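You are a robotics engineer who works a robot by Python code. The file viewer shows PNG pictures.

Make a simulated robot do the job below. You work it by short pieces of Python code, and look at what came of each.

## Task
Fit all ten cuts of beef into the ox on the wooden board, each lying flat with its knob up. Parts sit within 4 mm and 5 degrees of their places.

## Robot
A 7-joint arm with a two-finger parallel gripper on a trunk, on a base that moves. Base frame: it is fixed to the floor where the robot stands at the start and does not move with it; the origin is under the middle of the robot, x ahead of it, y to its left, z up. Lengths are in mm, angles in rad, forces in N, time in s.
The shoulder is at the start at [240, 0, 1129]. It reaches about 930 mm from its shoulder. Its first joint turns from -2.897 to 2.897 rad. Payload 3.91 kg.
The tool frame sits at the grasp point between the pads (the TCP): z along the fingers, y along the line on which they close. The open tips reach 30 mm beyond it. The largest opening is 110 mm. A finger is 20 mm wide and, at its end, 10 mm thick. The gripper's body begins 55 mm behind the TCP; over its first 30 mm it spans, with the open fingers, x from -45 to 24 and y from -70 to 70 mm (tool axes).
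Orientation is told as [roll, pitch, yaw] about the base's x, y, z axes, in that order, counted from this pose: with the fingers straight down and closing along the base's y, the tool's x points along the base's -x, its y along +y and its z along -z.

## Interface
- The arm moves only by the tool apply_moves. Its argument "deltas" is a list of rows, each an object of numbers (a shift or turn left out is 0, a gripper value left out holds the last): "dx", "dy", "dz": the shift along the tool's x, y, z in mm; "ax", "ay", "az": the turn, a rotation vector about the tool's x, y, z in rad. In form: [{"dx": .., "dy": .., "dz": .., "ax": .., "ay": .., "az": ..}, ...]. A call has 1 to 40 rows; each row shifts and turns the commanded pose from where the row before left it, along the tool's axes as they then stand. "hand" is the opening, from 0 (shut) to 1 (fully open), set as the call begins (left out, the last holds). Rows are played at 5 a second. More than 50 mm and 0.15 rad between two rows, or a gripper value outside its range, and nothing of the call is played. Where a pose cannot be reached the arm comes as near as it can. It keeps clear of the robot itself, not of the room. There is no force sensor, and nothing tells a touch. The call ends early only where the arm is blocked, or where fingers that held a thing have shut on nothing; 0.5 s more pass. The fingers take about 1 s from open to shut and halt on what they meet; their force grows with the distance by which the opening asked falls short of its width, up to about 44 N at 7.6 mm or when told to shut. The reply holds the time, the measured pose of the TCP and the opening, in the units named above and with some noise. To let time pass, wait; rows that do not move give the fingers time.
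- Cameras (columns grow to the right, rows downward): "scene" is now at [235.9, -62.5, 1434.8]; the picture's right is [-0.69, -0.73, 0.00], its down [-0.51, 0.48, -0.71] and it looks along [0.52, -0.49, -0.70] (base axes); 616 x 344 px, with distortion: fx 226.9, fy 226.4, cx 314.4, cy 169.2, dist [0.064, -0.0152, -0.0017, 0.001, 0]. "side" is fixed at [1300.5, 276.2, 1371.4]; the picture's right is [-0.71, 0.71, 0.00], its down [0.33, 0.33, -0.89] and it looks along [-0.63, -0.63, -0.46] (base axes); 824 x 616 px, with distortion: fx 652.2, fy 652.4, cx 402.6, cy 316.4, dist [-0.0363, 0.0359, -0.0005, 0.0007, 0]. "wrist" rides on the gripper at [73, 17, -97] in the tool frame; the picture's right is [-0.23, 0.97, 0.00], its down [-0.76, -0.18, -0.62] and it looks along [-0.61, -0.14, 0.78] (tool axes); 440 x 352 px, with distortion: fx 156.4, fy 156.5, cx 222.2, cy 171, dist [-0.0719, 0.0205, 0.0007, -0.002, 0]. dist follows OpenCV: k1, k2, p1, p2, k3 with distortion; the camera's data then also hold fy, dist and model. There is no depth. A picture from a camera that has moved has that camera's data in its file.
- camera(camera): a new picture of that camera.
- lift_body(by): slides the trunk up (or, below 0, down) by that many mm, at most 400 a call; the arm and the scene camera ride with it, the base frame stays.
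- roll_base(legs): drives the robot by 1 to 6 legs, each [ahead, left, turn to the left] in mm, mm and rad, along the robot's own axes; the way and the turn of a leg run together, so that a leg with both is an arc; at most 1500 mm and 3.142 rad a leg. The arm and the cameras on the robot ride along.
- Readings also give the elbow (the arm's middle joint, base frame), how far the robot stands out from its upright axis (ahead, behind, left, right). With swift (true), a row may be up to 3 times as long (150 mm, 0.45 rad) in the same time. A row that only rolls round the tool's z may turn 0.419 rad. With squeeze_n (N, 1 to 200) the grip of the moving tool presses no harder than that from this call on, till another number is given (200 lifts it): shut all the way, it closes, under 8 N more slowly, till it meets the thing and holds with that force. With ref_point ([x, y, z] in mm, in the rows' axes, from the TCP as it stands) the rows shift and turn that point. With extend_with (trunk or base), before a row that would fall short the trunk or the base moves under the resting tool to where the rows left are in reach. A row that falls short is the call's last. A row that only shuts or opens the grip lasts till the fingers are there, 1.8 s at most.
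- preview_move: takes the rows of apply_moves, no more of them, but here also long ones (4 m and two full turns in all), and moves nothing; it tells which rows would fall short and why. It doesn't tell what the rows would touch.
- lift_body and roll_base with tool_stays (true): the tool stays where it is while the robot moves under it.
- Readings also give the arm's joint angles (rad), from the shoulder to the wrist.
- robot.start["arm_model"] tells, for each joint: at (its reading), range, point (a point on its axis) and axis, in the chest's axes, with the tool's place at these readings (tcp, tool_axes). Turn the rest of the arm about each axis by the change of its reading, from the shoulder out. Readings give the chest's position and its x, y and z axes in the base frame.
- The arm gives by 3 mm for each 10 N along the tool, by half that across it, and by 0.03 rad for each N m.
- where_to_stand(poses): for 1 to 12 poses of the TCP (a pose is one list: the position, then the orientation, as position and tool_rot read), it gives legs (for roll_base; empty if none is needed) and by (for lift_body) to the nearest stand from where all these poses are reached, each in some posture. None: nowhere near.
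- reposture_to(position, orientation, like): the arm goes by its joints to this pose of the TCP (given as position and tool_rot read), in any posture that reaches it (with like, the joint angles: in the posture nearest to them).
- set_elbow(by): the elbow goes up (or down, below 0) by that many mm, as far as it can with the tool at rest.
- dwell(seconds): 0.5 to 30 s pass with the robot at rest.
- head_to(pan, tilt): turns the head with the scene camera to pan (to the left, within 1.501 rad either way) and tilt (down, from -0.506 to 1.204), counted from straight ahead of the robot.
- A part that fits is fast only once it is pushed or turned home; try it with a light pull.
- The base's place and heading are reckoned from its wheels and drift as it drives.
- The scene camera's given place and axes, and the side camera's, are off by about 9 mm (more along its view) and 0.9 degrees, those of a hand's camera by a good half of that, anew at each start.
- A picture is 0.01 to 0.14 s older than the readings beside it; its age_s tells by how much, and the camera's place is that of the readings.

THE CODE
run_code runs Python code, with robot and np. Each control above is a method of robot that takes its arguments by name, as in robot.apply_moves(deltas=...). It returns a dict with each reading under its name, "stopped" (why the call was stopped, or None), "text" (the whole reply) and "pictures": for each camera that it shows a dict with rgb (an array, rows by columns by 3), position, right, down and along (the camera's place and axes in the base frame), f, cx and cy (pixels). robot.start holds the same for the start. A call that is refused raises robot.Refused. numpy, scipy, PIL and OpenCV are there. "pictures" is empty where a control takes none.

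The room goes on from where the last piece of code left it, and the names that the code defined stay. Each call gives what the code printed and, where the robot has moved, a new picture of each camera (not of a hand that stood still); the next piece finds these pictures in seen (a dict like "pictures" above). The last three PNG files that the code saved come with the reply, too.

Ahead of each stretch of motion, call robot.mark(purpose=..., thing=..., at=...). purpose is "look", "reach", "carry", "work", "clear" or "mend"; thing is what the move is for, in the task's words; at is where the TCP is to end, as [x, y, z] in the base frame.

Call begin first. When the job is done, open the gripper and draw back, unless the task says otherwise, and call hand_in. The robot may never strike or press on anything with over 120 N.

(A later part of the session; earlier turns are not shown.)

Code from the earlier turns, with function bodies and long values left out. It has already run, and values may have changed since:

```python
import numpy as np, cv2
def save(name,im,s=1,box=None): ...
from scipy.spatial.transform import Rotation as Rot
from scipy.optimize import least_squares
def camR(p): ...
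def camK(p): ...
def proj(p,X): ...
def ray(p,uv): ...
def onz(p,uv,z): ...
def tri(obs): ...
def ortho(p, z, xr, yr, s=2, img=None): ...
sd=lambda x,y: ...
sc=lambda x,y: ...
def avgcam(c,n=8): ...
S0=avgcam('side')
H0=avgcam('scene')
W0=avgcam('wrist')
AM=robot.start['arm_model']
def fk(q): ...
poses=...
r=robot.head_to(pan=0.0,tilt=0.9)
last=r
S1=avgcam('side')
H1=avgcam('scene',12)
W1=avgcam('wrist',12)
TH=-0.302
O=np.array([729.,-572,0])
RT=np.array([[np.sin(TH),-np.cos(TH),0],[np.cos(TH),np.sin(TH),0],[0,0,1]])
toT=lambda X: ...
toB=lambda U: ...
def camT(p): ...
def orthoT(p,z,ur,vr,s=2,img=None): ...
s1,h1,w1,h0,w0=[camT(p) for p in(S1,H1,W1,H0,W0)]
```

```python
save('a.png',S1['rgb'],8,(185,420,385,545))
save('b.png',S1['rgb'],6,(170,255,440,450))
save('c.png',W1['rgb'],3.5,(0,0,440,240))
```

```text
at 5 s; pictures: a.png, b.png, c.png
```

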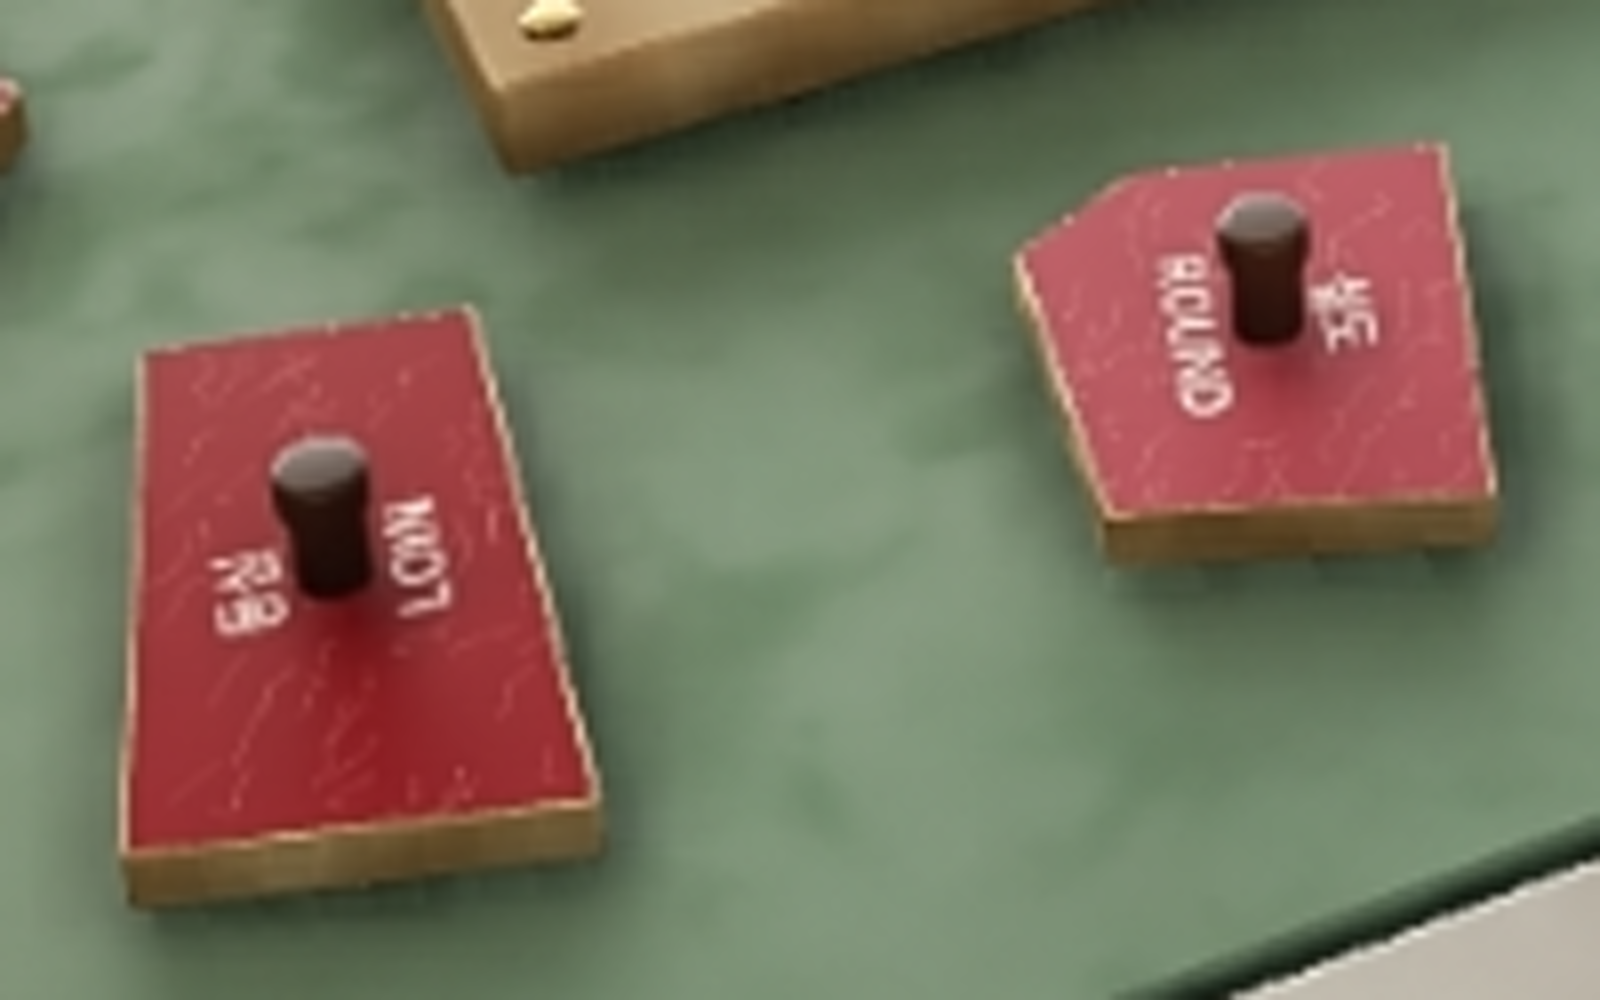

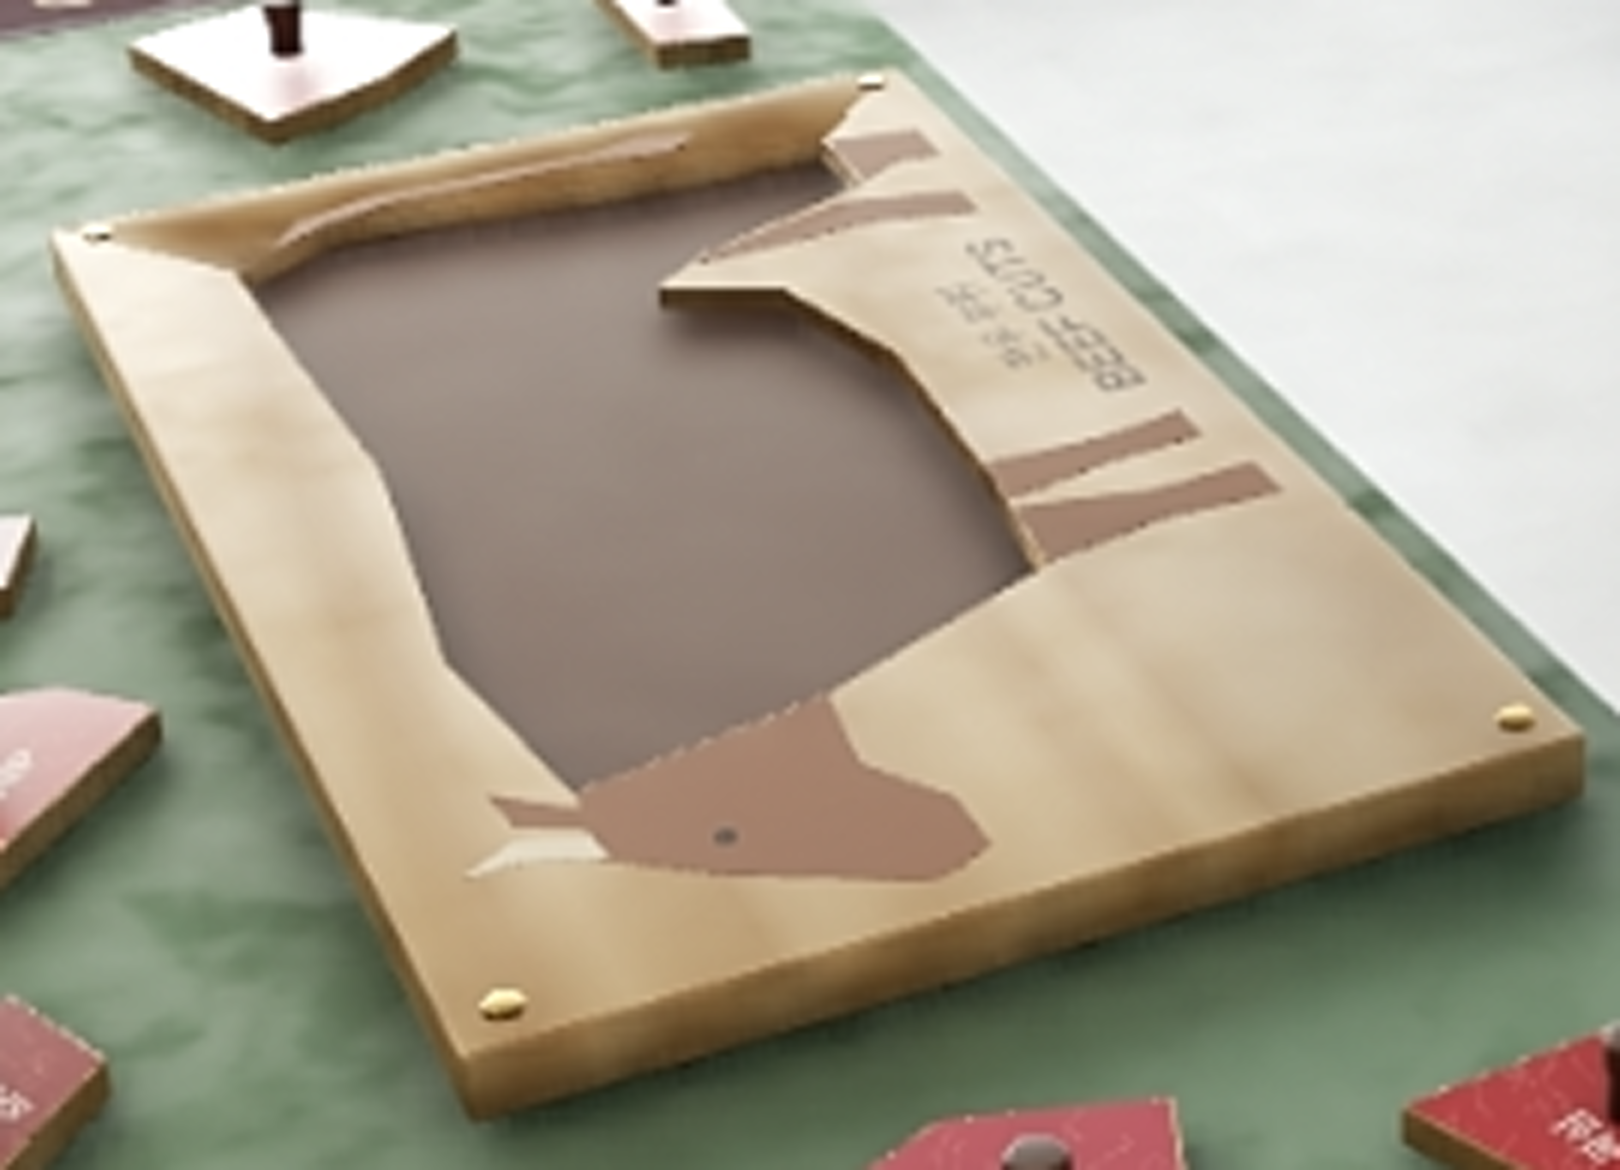

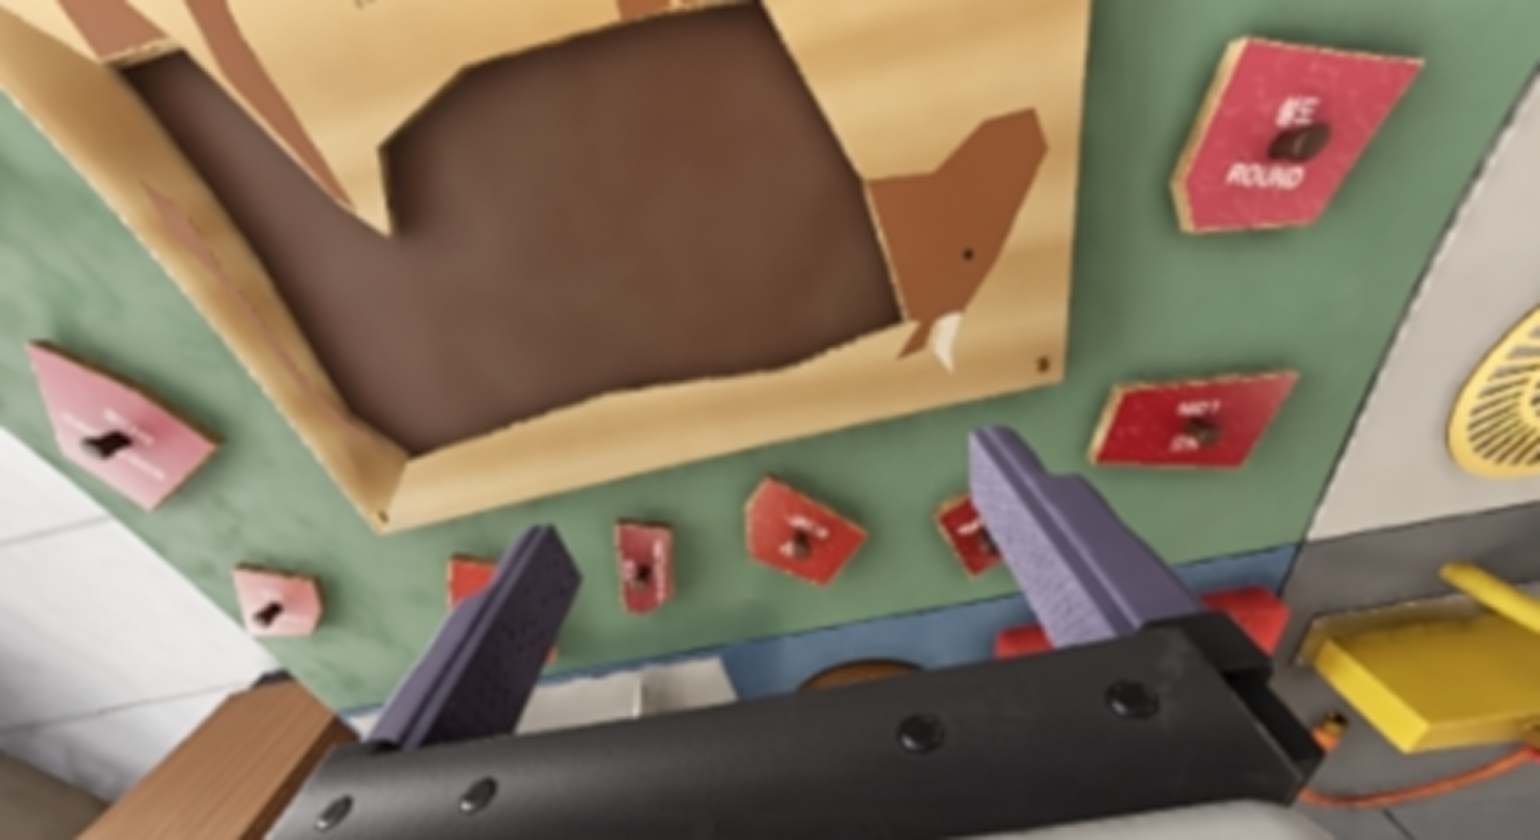

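```python
oc=lambda p,x,y:proj(p,np.array([(x+.5)/1.6-480,340-(y+.5)/1.6,812.]))
N=None
feat={ # name:(level, s1,h1,w1)
'eye':('B',(493,445),(453,433),(478,452)),'sFL':('S',(425,333),(381,321),(406,338)),'sFR':('S',(1193,333),(1134,327),(1174,338)),
'sNL':('S',(423,771),(381,755),N),'sNR':('S',(1197,776),(1132,760),N),
'board3':('B',(402,310),(360,299),(386,317)),'board2':('B',(1214,313),(1157,305),(1195,317)),'board0':('B',(400,793),(360,777),N),'board1':('B',(1216,797),(1155,782),N)}
polys={
'cav':('B',[((555,400),(513,390),(540,407)),((579,520),(533,507),(562,526)),((638,644),(594,632),(620,650)),((750,657),(703,644),(733,662)),((868,662),(815,650),(848,667)),((962,638),(914,625),(947,641)),((993,579),(942,569),(977,585)),((1017,612),(966,601),(1001,617)),((1066,719),(1010,704),(1050,726)),((1128,720),(1070,704),(1111,727)),(N,(1074,600),(1112,612)),(N,(1092,440),(1128,455)),((1114,389),(1056,384),(1093,394)),((872,402),(820,398),(850,407)),((680,381),(636,372),(664,388))]),
'loin':('P',[((158,153),(146,157),(171,173)),((126,256),(115,260),(138,274)),((313,279),(300,282),(324,295)),((333,196),(320,200),(345,215))]),
'round':('P',[((158,396),(148,401),(173,414)),((122,487),(111,488),(135,502)),((256,534),(243,535),(268,550)),((284,452),(272,459),(297,472)),((266,410),(255,415),(280,430))]),
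'rump':('P',[((665,93),(648,104),(674,113)),((600,160),(585,168),(610,177)),((700,259),(681,268),(707,276)),((735,225),(716,232),(742,241)),((748,161),(728,172),(755,180))]),
'blade':('P',[((1455,401),(1421,413),(1456,416)),((1305,452),(1265,461),(1298,465)),((1333,521),(1292,529),(1330,535)),((1392,582),(1347,588),(1385,593)),((1480,475),(1442,485),(1480,493))]),
'shank':('P',[((386,115),(373,122),N),((462,189),(447,197),N),((518,166),(497,175),(522,184)),((472,63),(455,72),(481,85))]),
'tender':('P',[((913,103),(885,114),(913,121)),((872,125),(848,138),(874,143)),((836,223),(814,232),(838,240)),((895,243),(868,253),(893,258)),((942,114),(912,122),(940,128))]),
'rib':('P',[((1088,48),(1060,58),N),((1008,192),(983,203),N),((1131,247),(1095,260),(1123,262)),((1204,134),(1173,143),N),((1190,89),(1157,99),N)]),
'brisket':('P',[((1413,181),(1373,193),(1407,196)),((1362,216),(1323,232),(1357,232)),((1335,263),(1302,278),(1334,279)),((1436,305),(1382,317),(1420,318)),((1514,199),(1467,211),(1503,214))]),
'strip':('P',[((1310,681),(1272,685),N),((1298,734),(1263,740),N),((1438,740),(1400,745),N),((1446,681),(1406,685),N)]),
'chuck':('P',[((105,652),(96,652),N),((160,753),N,N),((217,713),(205,713),N),((213,607),(201,610),N)])}
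for k,(lv,L) in polys.items():
    for i,o in enumerate(L): feat[k+str(i)]=(lv,)+o
knobs={'loin':((265,225),(197,197),(218,222)),'round':((249,476),(180,446),(194,474)),'chuck':((208,702),(139,668),N),'shank':((506,131),(428,103),N),'rump':((740,178),(660,155),(689,172)),'tender':((956,176),(866,162),(901,173)),'rib':((1186,150),(1090,128),N),'brisket':((1512,242),(1402,222),(1462,234)),'blade':((1484,500),(1376,472),(1441,493)),'strip':((1457,735),(1352,702),N)}
for k,o in knobs.items(): feat['K'+k]=('K',)+o
cams=[s1,h1,w1]
def adj(p,d):
    q=dict(p);R=camR(p);R2=Rot.from_rotvec(d[3:]).as_matrix()@R
    q['position']=p['position']+R.T@d[:3];q['right'],q['down'],q['along']=R2;return q
names=list(feat)
obs=[(ci,i,oc(cams[ci],*feat[n][1+ci])) for i,n in enumerate(names) for ci in range(3) if feat[n][1+ci] is not None]
X0=np.array([[[o for o in feat[n][1:] if o][-1][0]/1.6-480,340-[o for o in feat[n][1:] if o][-1][1]/1.6] for n in names])
sig=np.array([[20]*3+[.02]*3,[7]*3+[.012]*3,[3.5]*3+[.006]*3])
def unp(x):
    D=x[:18].reshape(3,6)*sig;z=dict(B=x[18],S=x[18]+1,P=x[19],K=x[20])
    return D,z,np.c_[x[21:].reshape(-1,2),[z[feat[n][0]] for n in names]]
def res(x):
    D,z,X=unp(x);U=[proj(adj(c,d),X) for c,d in zip(cams,D)]
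    return np.r_[np.concatenate([(U[ci][i]-uv)/.5 for ci,i,uv in obs]),x[:18]]
so=least_squares(res,np.r_[np.zeros(18),822,812,836,X0.ravel()],loss='soft_l1')
D0,Z0,X=unp(so.x);print(D0.round(3),Z0,np.sqrt(np.mean(so.fun**2))*.5)
F={n:x for n,x in zip(names,X)}
rough={k:np.array([F[k+str(i)][:2] for i in range(len(L))]) for k,(lv,L) in polys.items()}
area=lambda P:.5*np.sum(P[:,0]*np.roll(P[:,1],-1)-P[:,1]*np.roll(P[:,0],-1))
def info(P):
    e=np.roll(P,-1,0)-P;return np.hypot(*e.T).round(1),np.degrees(np.arctan2(e[:,1],e[:,0])).round(1)
for k,P in rough.items(): print(k,round(area(P)),*info(P),F.get('K'+k,np.zeros(3)).round(1))
print(rough['cav'].round(1),[F['board%d'%i].round(1) for i in range(4)])
print(sum(area(P) for k,P in rough.items() if k!='cav'),sum(info(P)[0].sum() for k,P in rough.items()))
```

```text
[[ 3.9300e-01 -5.9710e+00  2.1294e+01  3.0000e-03 -2.0000e-03  2.0000e-03]
 [ 8.3920e+00 -2.5150e+00 -3.8900e+00  6.0000e-03 -5.0000e-03  5.0000e-03]
 [ 2.0720e+00 -7.1400e-01  7.1300e-01  4.0000e-03 -1.0000e-03 -4.0000e-03]] {'B': np.float64(823.2824980178975), 'S': np.float64(824.2824980178975), 'P': np.float64(814.2046644755303), 'K': np.float64(834.7630181433019)} 0.25983291495084804
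cav 52233 [ 73.3  82.8  68.1  69.4  61.4  38.6  24.2  71.2  36.8  68.7  95.7  42.1
 146.1 113.8  76. ] [ -79.5  -64.7   -6.3   -2.5   14.4   61.9  -53.5  -66.1   -0.9   88.7
   83.7  120.5 -177.   173.8 -171.4] [0. 0. 0.]
loin 6676 [ 66.4 115.8  52.3 110.8] [-107.3   -6.9   76.2  166.2] [-331.   192.   834.8]
round 5653 [59.9 87.3 52.5 28.4 67. ] [-112.3  -19.7   70.5  112.1  172.3] [-342.2   43.   834.8]
rump 4906 [56.9 85.9 30.2 39.7 65.5] [-134.   -45.3   44.4   78.6  140.3] [-53.  219.8 834.8]
blade 6874 [101.8  46.8  49.7  86.6  48.6] [-162.8  -66.9  -46.8   46.8  107.3] [382.4  30.2 834.8]
shank 3141 [65.  35.5 68.4 61.2] [ -44.5   23.7  112.8 -148.7] [-190.6  247.9  834.8]
tender 2860 [27.7 63.9 36.4 84.2 17.7] [-150.6 -110.1  -19.2   70.4  159.2] [ 72.1 220.5 834.8]
rib 8379 [100.7  78.7  83.9  29.2  66.2] [-118.5  -25.1   55.5  108.9  157.7] [208.  236.5 834.8]
brisket 4381 [37.7 32.3 58.  82.6 60.6] [-144.5 -115.8  -24.9   51.2  169.6] [397.5 182.  834.8]
strip 3021 [34.1 86.2 37.2 84.1] [-99.1  -2.3  84.9 179.9] [ 368.1 -108.8  834.8]
chuck 3672 [70.9 42.7 65.  71.4] [ -61.7   35.8   92.1 -157.3] [-365.6  -90.6  834.8]
[[-143.4   84.5]
 [-130.    12.4]
 [ -94.6  -62.5]
 [ -27.   -69.9]
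 [  42.4  -72.9]
 [ 101.8  -57.7]
 [ 120.   -23.6]
 [ 134.4  -43.1]
 [ 163.2 -108.2]
 [ 200.  -108.8]
 [ 201.6  -40.1]
 [ 212.    55. ]
 [ 190.7   91.3]
 [  44.8   83.6]
 [ -68.3   95.9]] [array([-237.4, -153.2,  823.3]), array([ 252.6, -154.7,  823.3]), array([251.9, 137.4, 823.3]), array([-236.3,  139.1,  823.3])]
49561.99494349994 3901.7999999999997
at 5 s; pictures: none, as the robot has not moved
```

```python
R2=lambda a:np.array([[np.cos(a),-np.sin(a)],[np.sin(a),np.cos(a)]])
# node of the partition for each vertex of each cut (c* = recess corners)
topo={'chuck':['c0','c1','A','c14'],'loin':['c14','A','C','c13'],'blade':['B','A','c1','c2','D'],
'rib':['B','D','c4','E','C'],'brisket':['c5','c6','G','E','c4'],'tender':['C','E','G','H','I'],'strip':['c13','I','H','J'],
'rump':['J','K','L','c11','c12'],'round':['c10','L','K','c6','c7'],'shank':['c7','c8','c9','c10']}
topo['blade']=['D','B','A','c1','c2']
rot0=dict(chuck=-16,loin=6,blade=-112,rib=24,shank=-23,round=-163,rump=42,brisket=-154,strip=3,tender=110)
PN=list(rot0)
shape={k:rough[k]-F['K'+k][:2] for k in PN}
nodes=sorted({n for v in topo.values() for n in v if n[0]!='c'})
def res(x):
    nd={n:x[30+2*i:32+2*i] for i,n in enumerate(nodes)}; nd.update({'c%d'%i:p for i,p in enumerate(rough['cav'])})
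    return np.concatenate([(shape[k]@R2(x[3*j+2]).T+x[3*j:3*j+2]-[nd[n] for n in topo[k]]).ravel() for j,k in enumerate(PN)])
so=least_squares(res,np.r_[np.ravel([[0,0,np.radians(rot0[k])] for k in PN]),np.zeros(2*len(nodes))],loss='soft_l1')
goal={k:so.x[3*j:3*j+3].copy() for j,k in enumerate(PN)}
for k in PN: print(k,goal[k][:2].round(1),np.degrees(goal[k][2]).round(1))
print(np.abs(so.fun).max())
def drawlay(cav,pcs,name='a.png',s=4):
    im=np.full((240*s,390*s,3),255,np.uint8);f=lambda P:np.int32(np.c_[(P[:,0]+160)*s,(115-P[:,1])*s]*16)
    cv2.polylines(im,[f(cav)],True,(0,0,0),1,cv2.LINE_AA,4)
    for i,(k,P) in enumerate(pcs.items()):
        c=[(200,0,0),(0,140,0),(0,0,220),(180,0,180),(0,150,150)][i%5]
        cv2.polylines(im,[f(P)],True,c,1,cv2.LINE_AA,4);cv2.putText(im,k,tuple(int(a) for a in f(P).mean(0)//16-[30,0]),0,.7,c,1,cv2.LINE_AA)
    save(name,im)
drawlay(rough['cav'],{k:shape[k]@R2(goal[k][2]).T+goal[k][:2] for k in PN})
RD=np.diag([-1.,1,-1])
def toolB(r): return np.array(r['position']),Rot.from_euler('xyz',r['tool_rot']).as_matrix()@RD
for rr,W in((robot.start,W0),(last,W1)):
    p,R=toolB(rr);print(R.T@(W['position']-p),(camR(W)@R).round(4))
p,R=toolB(robot.start)
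im=cv2.resize(W0['rgb'][100:230,90:350],None,fx=6,fy=6,interpolation=cv2.INTER_CUBIC)
for sy in(-1,1):
    for pts in([[10,55*sy,-30],[10,55*sy,30],[-10,55*sy,30],[-10,55*sy,-30]],[[10,55*sy,30],[10,65*sy,30],[10,65*sy,0]]):
        uv=proj(W0,np.array(pts)@R.T+p);cv2.polylines(im,[np.int32(((uv-[90,100]+.5)*6-.5)*16)],False,(255,255,0),1,cv2.LINE_AA,4)
save('b.png',im)
CP=np.array(last['chest position']);CR=np.array(last['chest axes']).T
def RtoolT(yaw): return RT@Rot.from_euler('z',yaw+TH).as_matrix()@RD   # tool axes in the table frame
def ik(U,yaw,q0,ez=100):
    pt=CR.T@(toB(U)-CP);Rt=CR.T@RT.T@RtoolT(yaw)
    def f(q):
        p,R,pts=fk(q);return np.r_[p-pt,200*Rot.from_matrix(R@Rt.T).as_rotvec(),.01*(pts[3][2]-ez)]
    s=least_squares(f,q0);return s.x,s.cost
for k in PN:
    a=ik([*F['K'+k][:2],848],0.5,last['joint angles'],0);b=ik([*goal[k][:2],860],0.5,last['joint angles'],0)
    print(k,a[0].round(2),b[0].round(2),'min yaw',np.degrees(.5+a[0][6]-3).round(),np.degrees(.5+b[0][6]-3).round())
```

```text
chuck [-106.6   58.2] -14.1
loin [-20.7  60.7] 7.1
blade [-74.9 -14.5] -112.7
rib [  6.1 -20.4] 23.2
shank [175.9 -72.7] 2495.1
round [162.4  -6.9] -166.2
rump [166.4  54.8] 42.8
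brisket [ 81.7 -28.7] -154.4
strip [81.  65.5] 0.1
tender [82.  29.6] 107.3
6.057821163114397
[ 73.89776308  16.19771808 -97.71000225] [[-0.2284  0.9736  0.0019]
 [-0.7605 -0.1772 -0.6247]
 [-0.6079 -0.1441  0.7809]]
[ 73.14090251  16.14019863 -97.42690782] [[-2.268e-01  9.740e-01  5.000e-04]
 [-7.604e-01 -1.767e-01 -6.250e-01]
 [-6.086e-01 -1.421e-01  7.806e-01]]
chuck [-1.97  1.59  1.79  1.97  1.64  1.36  2.63] [-1.34  1.59  1.76  2.12  1.65  1.4   1.86] min yaw 8.0 -37.0
loin [-1.17  1.6   1.82  1.21  1.46  1.35  2.61] [-1.15  1.59  1.76  2.16  1.66  1.4   1.63] min yaw 7.0 -50.0
blade [-0.05  1.59  1.78  1.71  1.58  1.36  0.98] [-1.44  1.59  1.79  2.37  1.71  1.41  1.7 ] min yaw -87.0 -46.0
rib [-0.32  1.59  1.8   1.34  1.49  1.35  1.64] [-1.22  1.59  1.79  2.42  1.73  1.41  1.43] min yaw -49.0 -61.0
shank [-0.96  1.59  1.81  1.27  1.48  1.35  2.34] [-0.65  1.59  1.8   2.44  1.73  1.41  0.84] min yaw -9.0 -95.0
round [-1.6   1.59  1.78  1.72  1.58  1.36  2.52] [-0.7   1.59  1.77  2.28  1.69  1.4   1.05] min yaw 1.0 -83.0
rump [-0.88  1.59  1.79  1.55  1.55  1.36  1.97] [-0.66  1.59  1.76  2.09  1.65  1.4   1.2 ] min yaw -30.0 -74.0
brisket [0.1  1.6  1.84 1.11 1.43 1.34 1.45] [-0.97  1.59  1.79  2.42  1.73  1.41  1.18] min yaw -60.0 -75.0
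strip [-0.01  1.59  1.79  2.07  4.8  -1.37 -2.56] [-0.88  1.59  1.76  2.13  1.66  1.4   1.39] min yaw -290.0 -64.0
tender [-0.66  1.59  1.79  1.55  1.55  1.36  1.75] [-0.92  1.59  1.77  2.24  1.68  1.4   1.31] min yaw -43.0 -68.0
at 5 s; pictures: a.png, b.png
```

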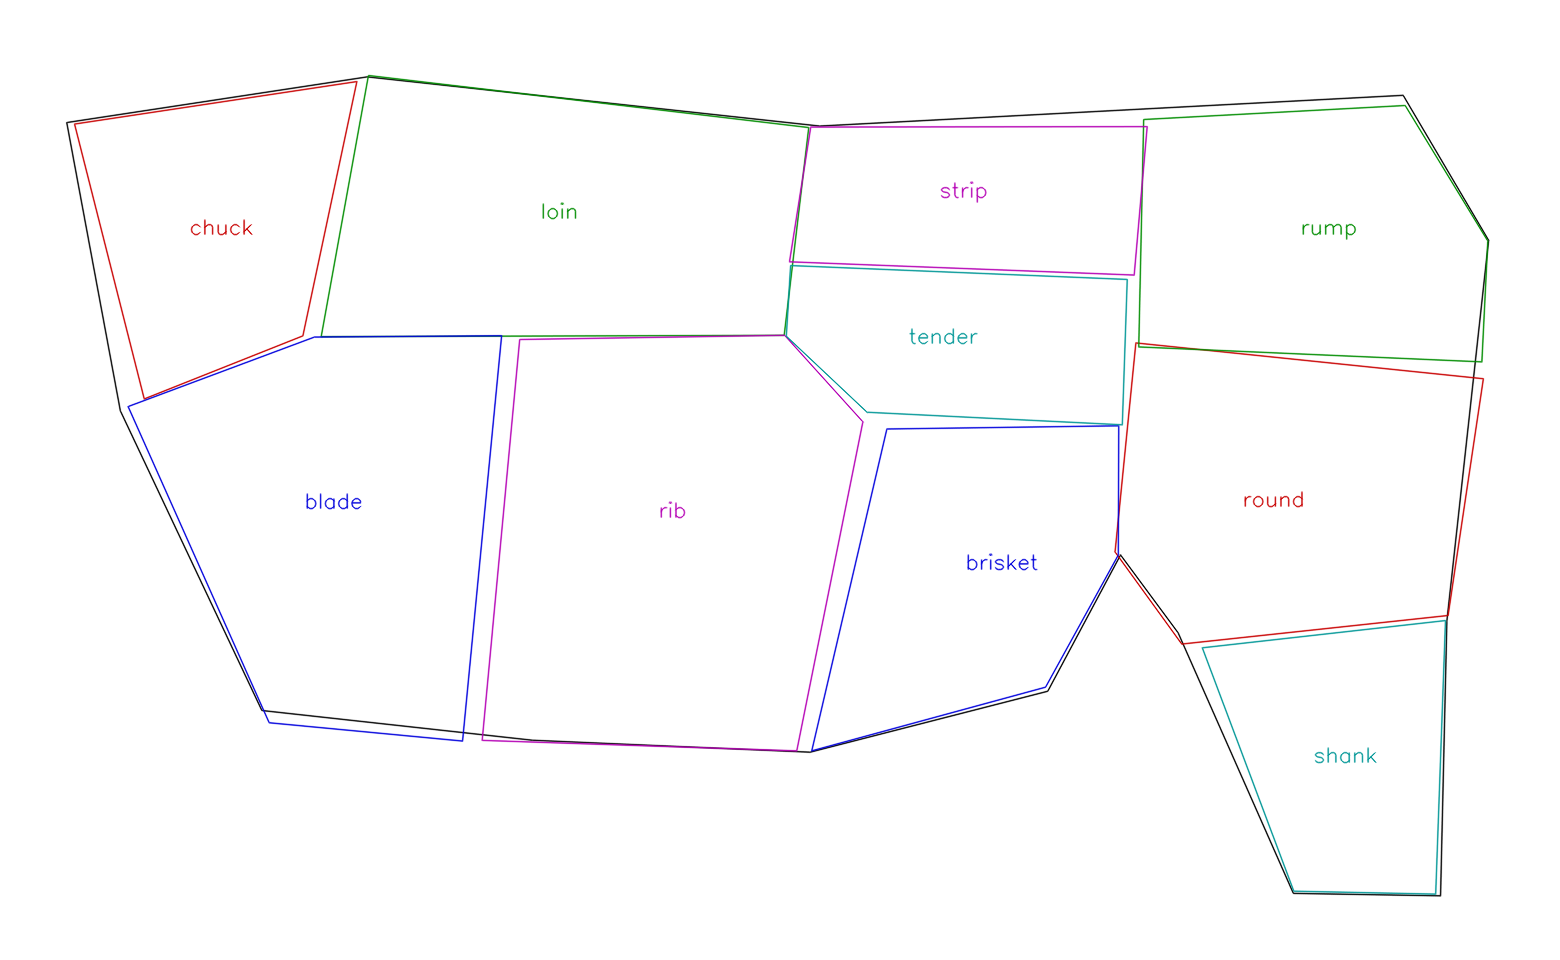

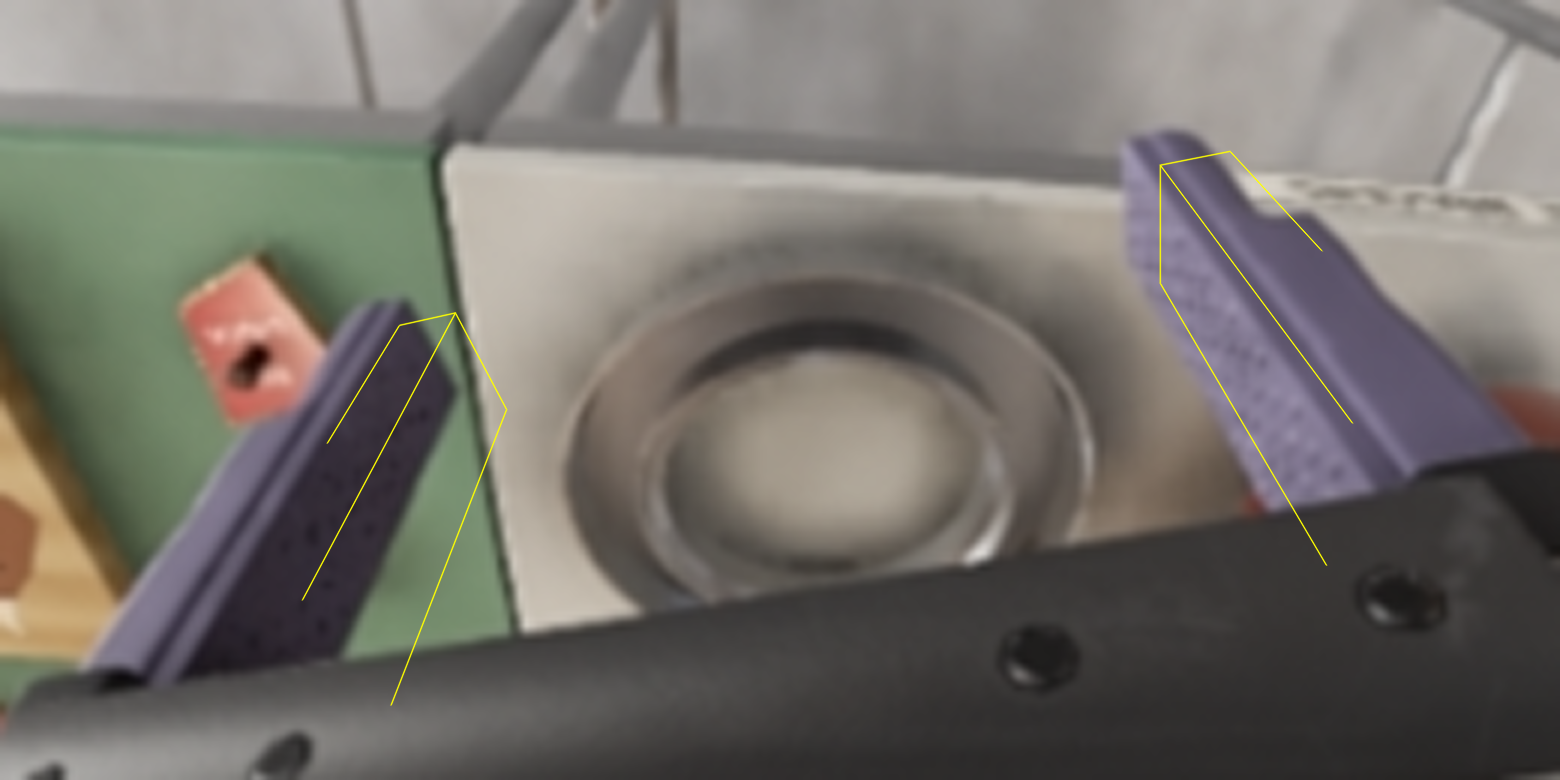

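```python
goal['shank'][2]=np.radians(-25)
# given camera pose in the tool frame
CT_p=np.array([73.5,16.3,-97.5]); CT_R=Rot.from_matrix([camR(W0)@toolB(robot.start)[1],camR(W1)@toolB(last)[1]]).mean().as_matrix()
def camtool():
    q=dict(W0);q['position']=CT_p;q['right'],q['down'],q['along']=CT_R;return q
fz=lambda x,y:np.array([90+(x+.5)/6-.5,100+(y+.5)/6-.5])
fingX=np.array([[10,-55,30],[-10,-55,30],[10,55,30],[-10,55,30.]]);fingU=np.array([fz(406,299),fz(458,390),fz(1122,142),fz(1125,262)])
def res(x):
    D,z,X=unp(x);U=[proj(adj(c,d),X) for c,d in zip(cams,D)]
    return np.r_[np.concatenate([(U[ci][i]-uv)/.5 for ci,i,uv in obs]),x[:18],((proj(adj(camtool(),D[2]),fingX)-fingU)/.5).ravel()]
so=least_squares(res,np.r_[np.zeros(18),822,812,836,X0.ravel()],loss='soft_l1')
D0,Z0,X=unp(so.x);print(D0.round(3),Z0,so.fun[-8:].round(2))
F={n:x for n,x in zip(names,X)}
rough={k:np.array([F[k+str(i)][:2] for i in range(len(L))]) for k,(lv,L) in polys.items()}
print({k:F['K'+k].round(1) for k in PN})
def toolT(r):
    p,R=toolB(r);return toT(p),RT@R
def yawof(R): 
    M=R@RtoolT(0).T;return np.arctan2(M[1,0]-M[0,1],M[0,0]+M[1,1])
def ramp(t,a=.35):
    # 0..1 with smooth start and end
    t=np.clip(t,0,1);g=np.linspace(0,1,401);v=np.sin(np.pi/2*np.clip(np.minimum(g,1-g)/a,0,1))**1.5
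    c=np.r_[0,np.cumsum((v[1:]+v[:-1])/2)];return np.interp(t,g,c/c[-1])
def plan(p0,y0,p1,y1,ztop=None,lead=0,tail=0,vmax=42,nmin=3):
    p0=np.array(p0,float);p1=np.array(p1,float)
    d=np.linalg.norm((p1-p0)[:2 if ztop is not None else 3])
    n=int(np.ceil(max(d/vmax*1.46,abs(y1-y0)/.145*1.46,nmin)));Nn=n+lead+tail
    out=[]
    for i in range(1,Nn+1):
        s=ramp((i-lead)/n);p=p0+(p1-p0)*s
        if ztop is None: p[2]=p0[2]+(p1[2]-p0[2])*ramp(i/Nn)
        else:
            nu=min(lead+2,Nn);nd=min(tail+3,Nn)
            p[2]=p0[2]+(ztop-p0[2])*ramp(i/nu)+(p1[2]-ztop)*ramp((i-Nn+nd)/nd)
        out.append((p,y0+(y1-y0)*s))
    return out
def torows(p,R,path):
    rows=[];E=Rot.from_matrix(RtoolT(yawof(R)).T@R).as_rotvec()
    for i,(q,y) in enumerate(path):
        Rq=RtoolT(y)@Rot.from_rotvec(E*(1-(i+1)/len(path))).as_matrix()
        d=R.T@(q-p);a=Rot.from_matrix(R.T@Rq).as_rotvec()
        rows.append(dict(zip(('dx','dy','dz','ax','ay','az'),[float(v) for v in np.r_[d,a]])));p,R=q,Rq
    return rows
p,R=toolT(last);print(p,yawof(R))
cmd=dict(p=p.copy(),yaw=yawof(R))
path=plan(cmd['p'],cmd['yaw'],[*F['Kchuck'][:2],Z0['K']+57],np.radians(40),tail=1)
rows=torows(cmd['p'],RtoolT(cmd['yaw']),path);print(len(rows));print(robot.preview_move(deltas=rows)['text'])
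```

```text
[[ 3.3800e-01 -2.8040e+00  1.3278e+01  3.0000e-03 -1.0000e-03  3.0000e-03]
 [ 6.3050e+00 -5.0510e+00 -3.0520e+00  6.0000e-03 -4.0000e-03  6.0000e-03]
 [ 5.9650e+00  1.5720e+00  2.7750e+00  4.0000e-03 -2.0000e-03 -3.0000e-03]] {'B': np.float64(821.5625988052307), 'S': np.float64(822.5625988052307), 'P': np.float64(812.4485387071926), 'K': np.float64(833.0980454099254)} [-0.33 -1.02  0.94  1.74 -0.13 -0.39 -0.11  0.44]
{'chuck': array([-369.8,  -87.4,  833.1]), 'loin': array([-335.5,  196.5,  833.1]), 'blade': array([381.4,  35.1, 833.1]), 'rib': array([205.9, 242. , 833.1]), 'shank': array([-194.5,  252.9,  833.1]), 'round': array([-346.5,   46.8,  833.1]), 'rump': array([-56.3, 224.9, 833.1]), 'brisket': array([396.3, 187.6, 833.1]), 'strip': array([ 367.3, -104.6,  833.1]), 'tender': array([ 69.4, 225.8, 833.1])}
[ -69.39103793   73.80097462 1066.9       ] -0.0010000000000000091
15
every row is in reach
at 5 s; pictures: scene, wrist, side
```

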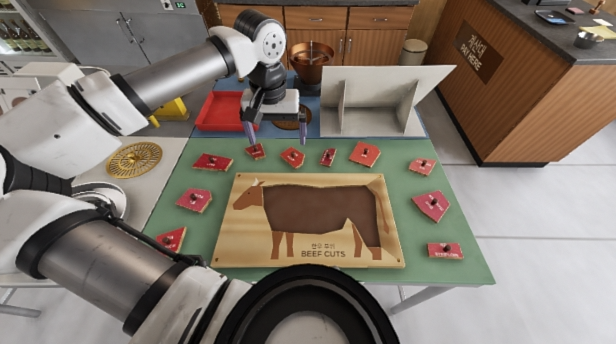

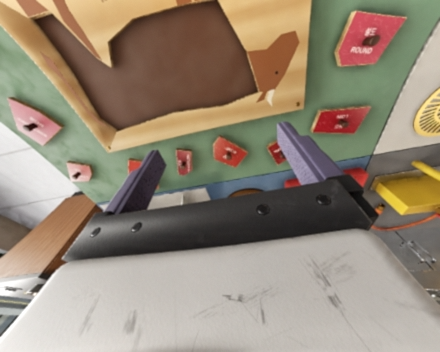

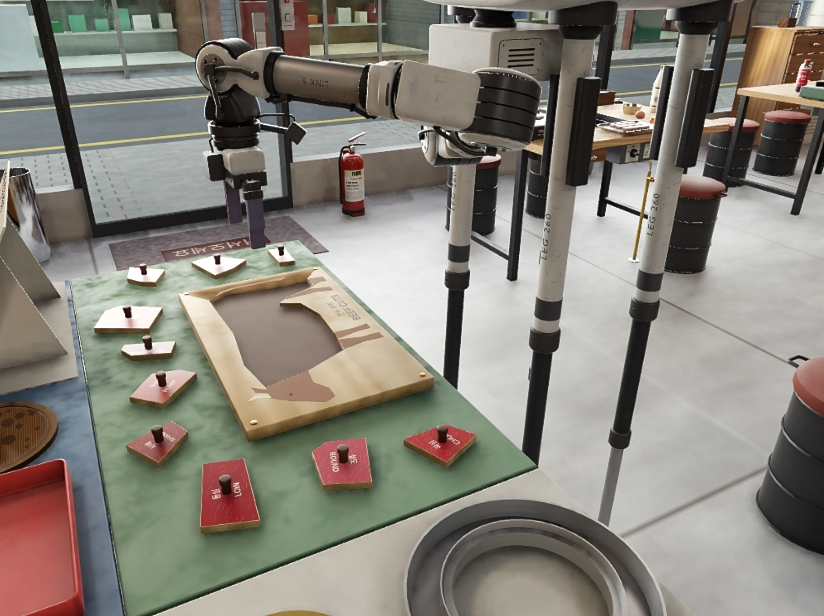

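```python
LOG=[];SH={}
def go(p1,y1,purpose,thing,hand=None,squeeze=None,path=None,**kw):
    global last
    if path is None: path=plan(cmd['p'],cmd['yaw'],p1,y1,**kw)
    rows=torows(cmd['p'],RtoolT(cmd['yaw']),path)
    robot.mark(purpose=purpose,thing=thing,at=[float(v) for v in toB(p1).round(1)])
    a=dict(deltas=rows)
    if hand is not None:a['hand']=hand
    if squeeze is not None:a['squeeze_n']=squeeze
    r=robot.apply_moves(**a);last=r
    cmd['p']=np.array(p1,float);cmd['yaw']=y1
    p,R=toolT(r);LOG.append((dict(cmd),{k:v for k,v in r.items() if k!='pictures'}))
    print('rows',len(rows),'stopped',r['stopped'],'at',p.round(1),'err',(p-p1).round(2),'rot err',(Rot.from_matrix(R@RtoolT(y1).T).as_rotvec()*1e3).round(1),'w',r['width'],'q',r['joint angles'],'t',r['clock'])
    return r
def shots(name,cs=('wrist','side','scene'),n=6):
    for c in cs:
        p=camT(avgcam(c,n if c=='wrist' else 3));p['kind']=c;p['read']={k:v for k,v in last.items() if k!='pictures'};p['cmd']=dict(cmd);SH[name+':'+c]=p
    if 'wrist' in cs:
        p,R=toolT(last);W=SH[name+':wrist'];print('cam in tool',(R.T@(W['position']-p)).round(2),(Rot.from_matrix(camR(W)@R@CT_R.T).as_rotvec()*1e3).round(1))
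for c,p in(('wrist',w1),('side',s1),('scene',h1)):
    p['kind']=c;p['read']={k:v for k,v in last.items() if k!='pictures'};p['cmd']=dict(cmd);SH['start:'+c]=p
r=go([*F['Kchuck'][:2],Z0['K']+57],np.radians(40),'reach','chuck cut of beef',hand=0.33,tail=1)
print(r['text'],r['pictures'].keys())
shots('chuck_pre')
save('a.png',SH['chuck_pre:wrist']['rgb'],3.5,(0,0,440,240))
```

```text
rows 15 stopped None at [-368.8  -89.2  891.4] err [ 1.03 -1.78  1.3 ] rot err [ 4.9 -1.1  1.9] w 36.2 q [-1.988, 1.58, 1.663, 1.976, 1.597, 1.48, 2.45] t 8.6
clock: 8.6
position: [753.5, -193.4, 891.4]
tool_rot: [-0.004, -0.003, 0.398]
width: 36.2
joint angles: [-1.988, 1.58, 1.663, 1.976, 1.597, 1.48, 2.45]
elbow: [400.0, -121.0, 1127.7]
joints allow a turn about the tool's z of: [0.524, -5.411]
trunk travel left (down, up): [-644.0, 38.0]
robot x, y, heading: [178.8, -409.9, -0.305]
stands out: [539.0, 340.0, 440.0, 340.0]
chest position: [311.1, -454.3, 1128.8]
chest axes: [[0.9546, -0.2977, 0.0], [0.2977, 0.9546, 0.0], [0.0, 0.0, 1.0]]
head pan, tilt: [0.0, 0.901] dict_keys([])
cam in tool [ 72.29  17.66 -96.19] [-3.8 -0.8  0.3]
at 9 s; pictures: scene, wrist, side, a.png
```

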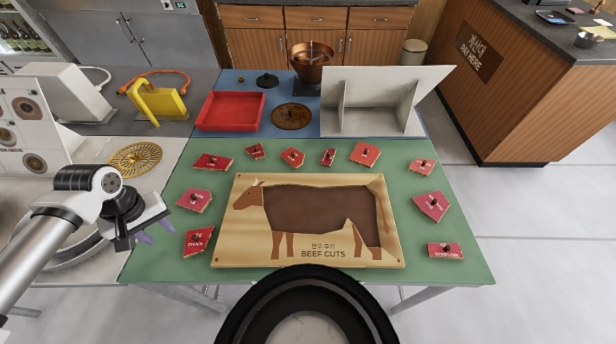

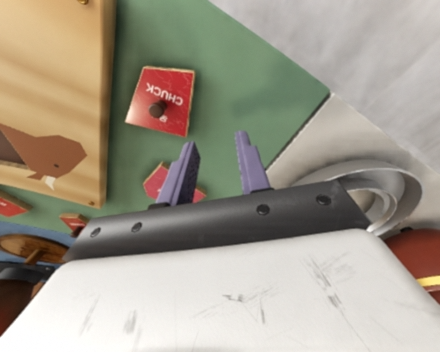

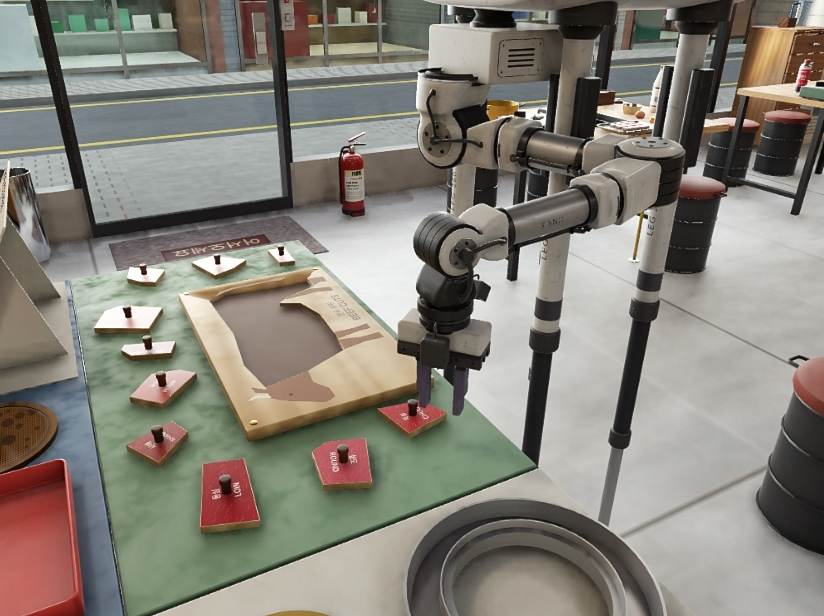

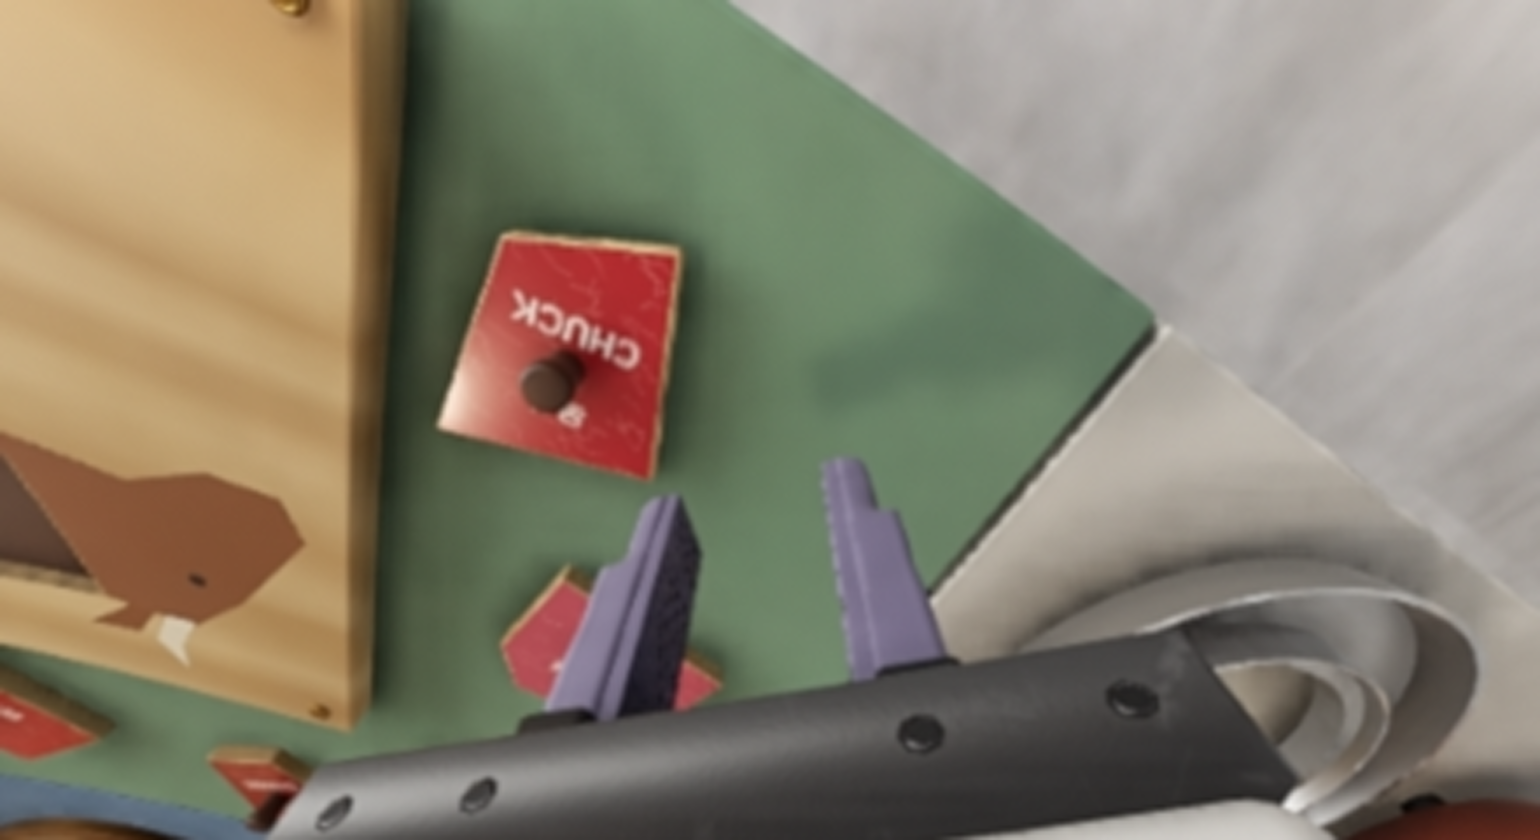

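```python
a=SH['start:side']['rgbf'];b=SH['chuck_pre:side']['rgbf']
save('a.png',np.clip(128+(b-a)*2,0,255).astype(np.uint8),2.5,(50,220,550,616))
h2=adj(SH['chuck_pre:scene'],D0[1]);w2=adj(SH['chuck_pre:wrist'],D0[2]);s2=adj(SH['chuck_pre:side'],D0[0])
save('b.png',np.hstack([orthoT(p,Z0['P'],(-420,-220),(-180,100),2.5) for p in(w2,h2,s2)]))
print(SH['chuck_pre:scene']['position']-h1['position'])
r=robot.camera(camera='wrist');print({k:v for k,v in r['pictures']['wrist'].items() if k!='rgb'}); print({k:v for k,v in seen['wrist'].items() if k!='rgb'},toB(SH['chuck_pre:wrist']['position']))
save('c.png',cv2.resize(SH['chuck_pre:wrist']['rgb'][55:150,110:215],None,fx=11,fy=11,interpolation=cv2.INTER_NEAREST))
```

```text
[-0.12521738  0.06573133  0.        ]
{'position': array([ 679.6, -204.9,  987.3]), 'right': array([-0.1683,  0.9857, -0.0039]), 'down': array([0.7692, 0.1338, 0.6249]), 'along': array([ 0.6165,  0.1022, -0.7807]), 'f': 156.4, 'cx': 222.2, 'cy': 171.0, 'fy': 156.5, 'dist': array([-0.0719,  0.0205,  0.0007, -0.002 ,  0.    ]), 'model': 'radial', 'age_s': 0.014}
{'position': array([ 679.6, -204.9,  987.3]), 'right': array([-0.1683,  0.9857, -0.0039]), 'down': array([0.7692, 0.1338, 0.6249]), 'along': array([ 0.6165,  0.1022, -0.7807]), 'f': 156.4, 'cx': 222.2, 'cy': 171.0, 'fy': 156.5, 'dist': array([-0.0719,  0.0205,  0.0007, -0.002 ,  0.    ]), 'model': 'radial', 'age_s': 0.014} [ 679.6 -204.9  987.3]
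at 9 s; pictures: a.png, b.png, c.png
```

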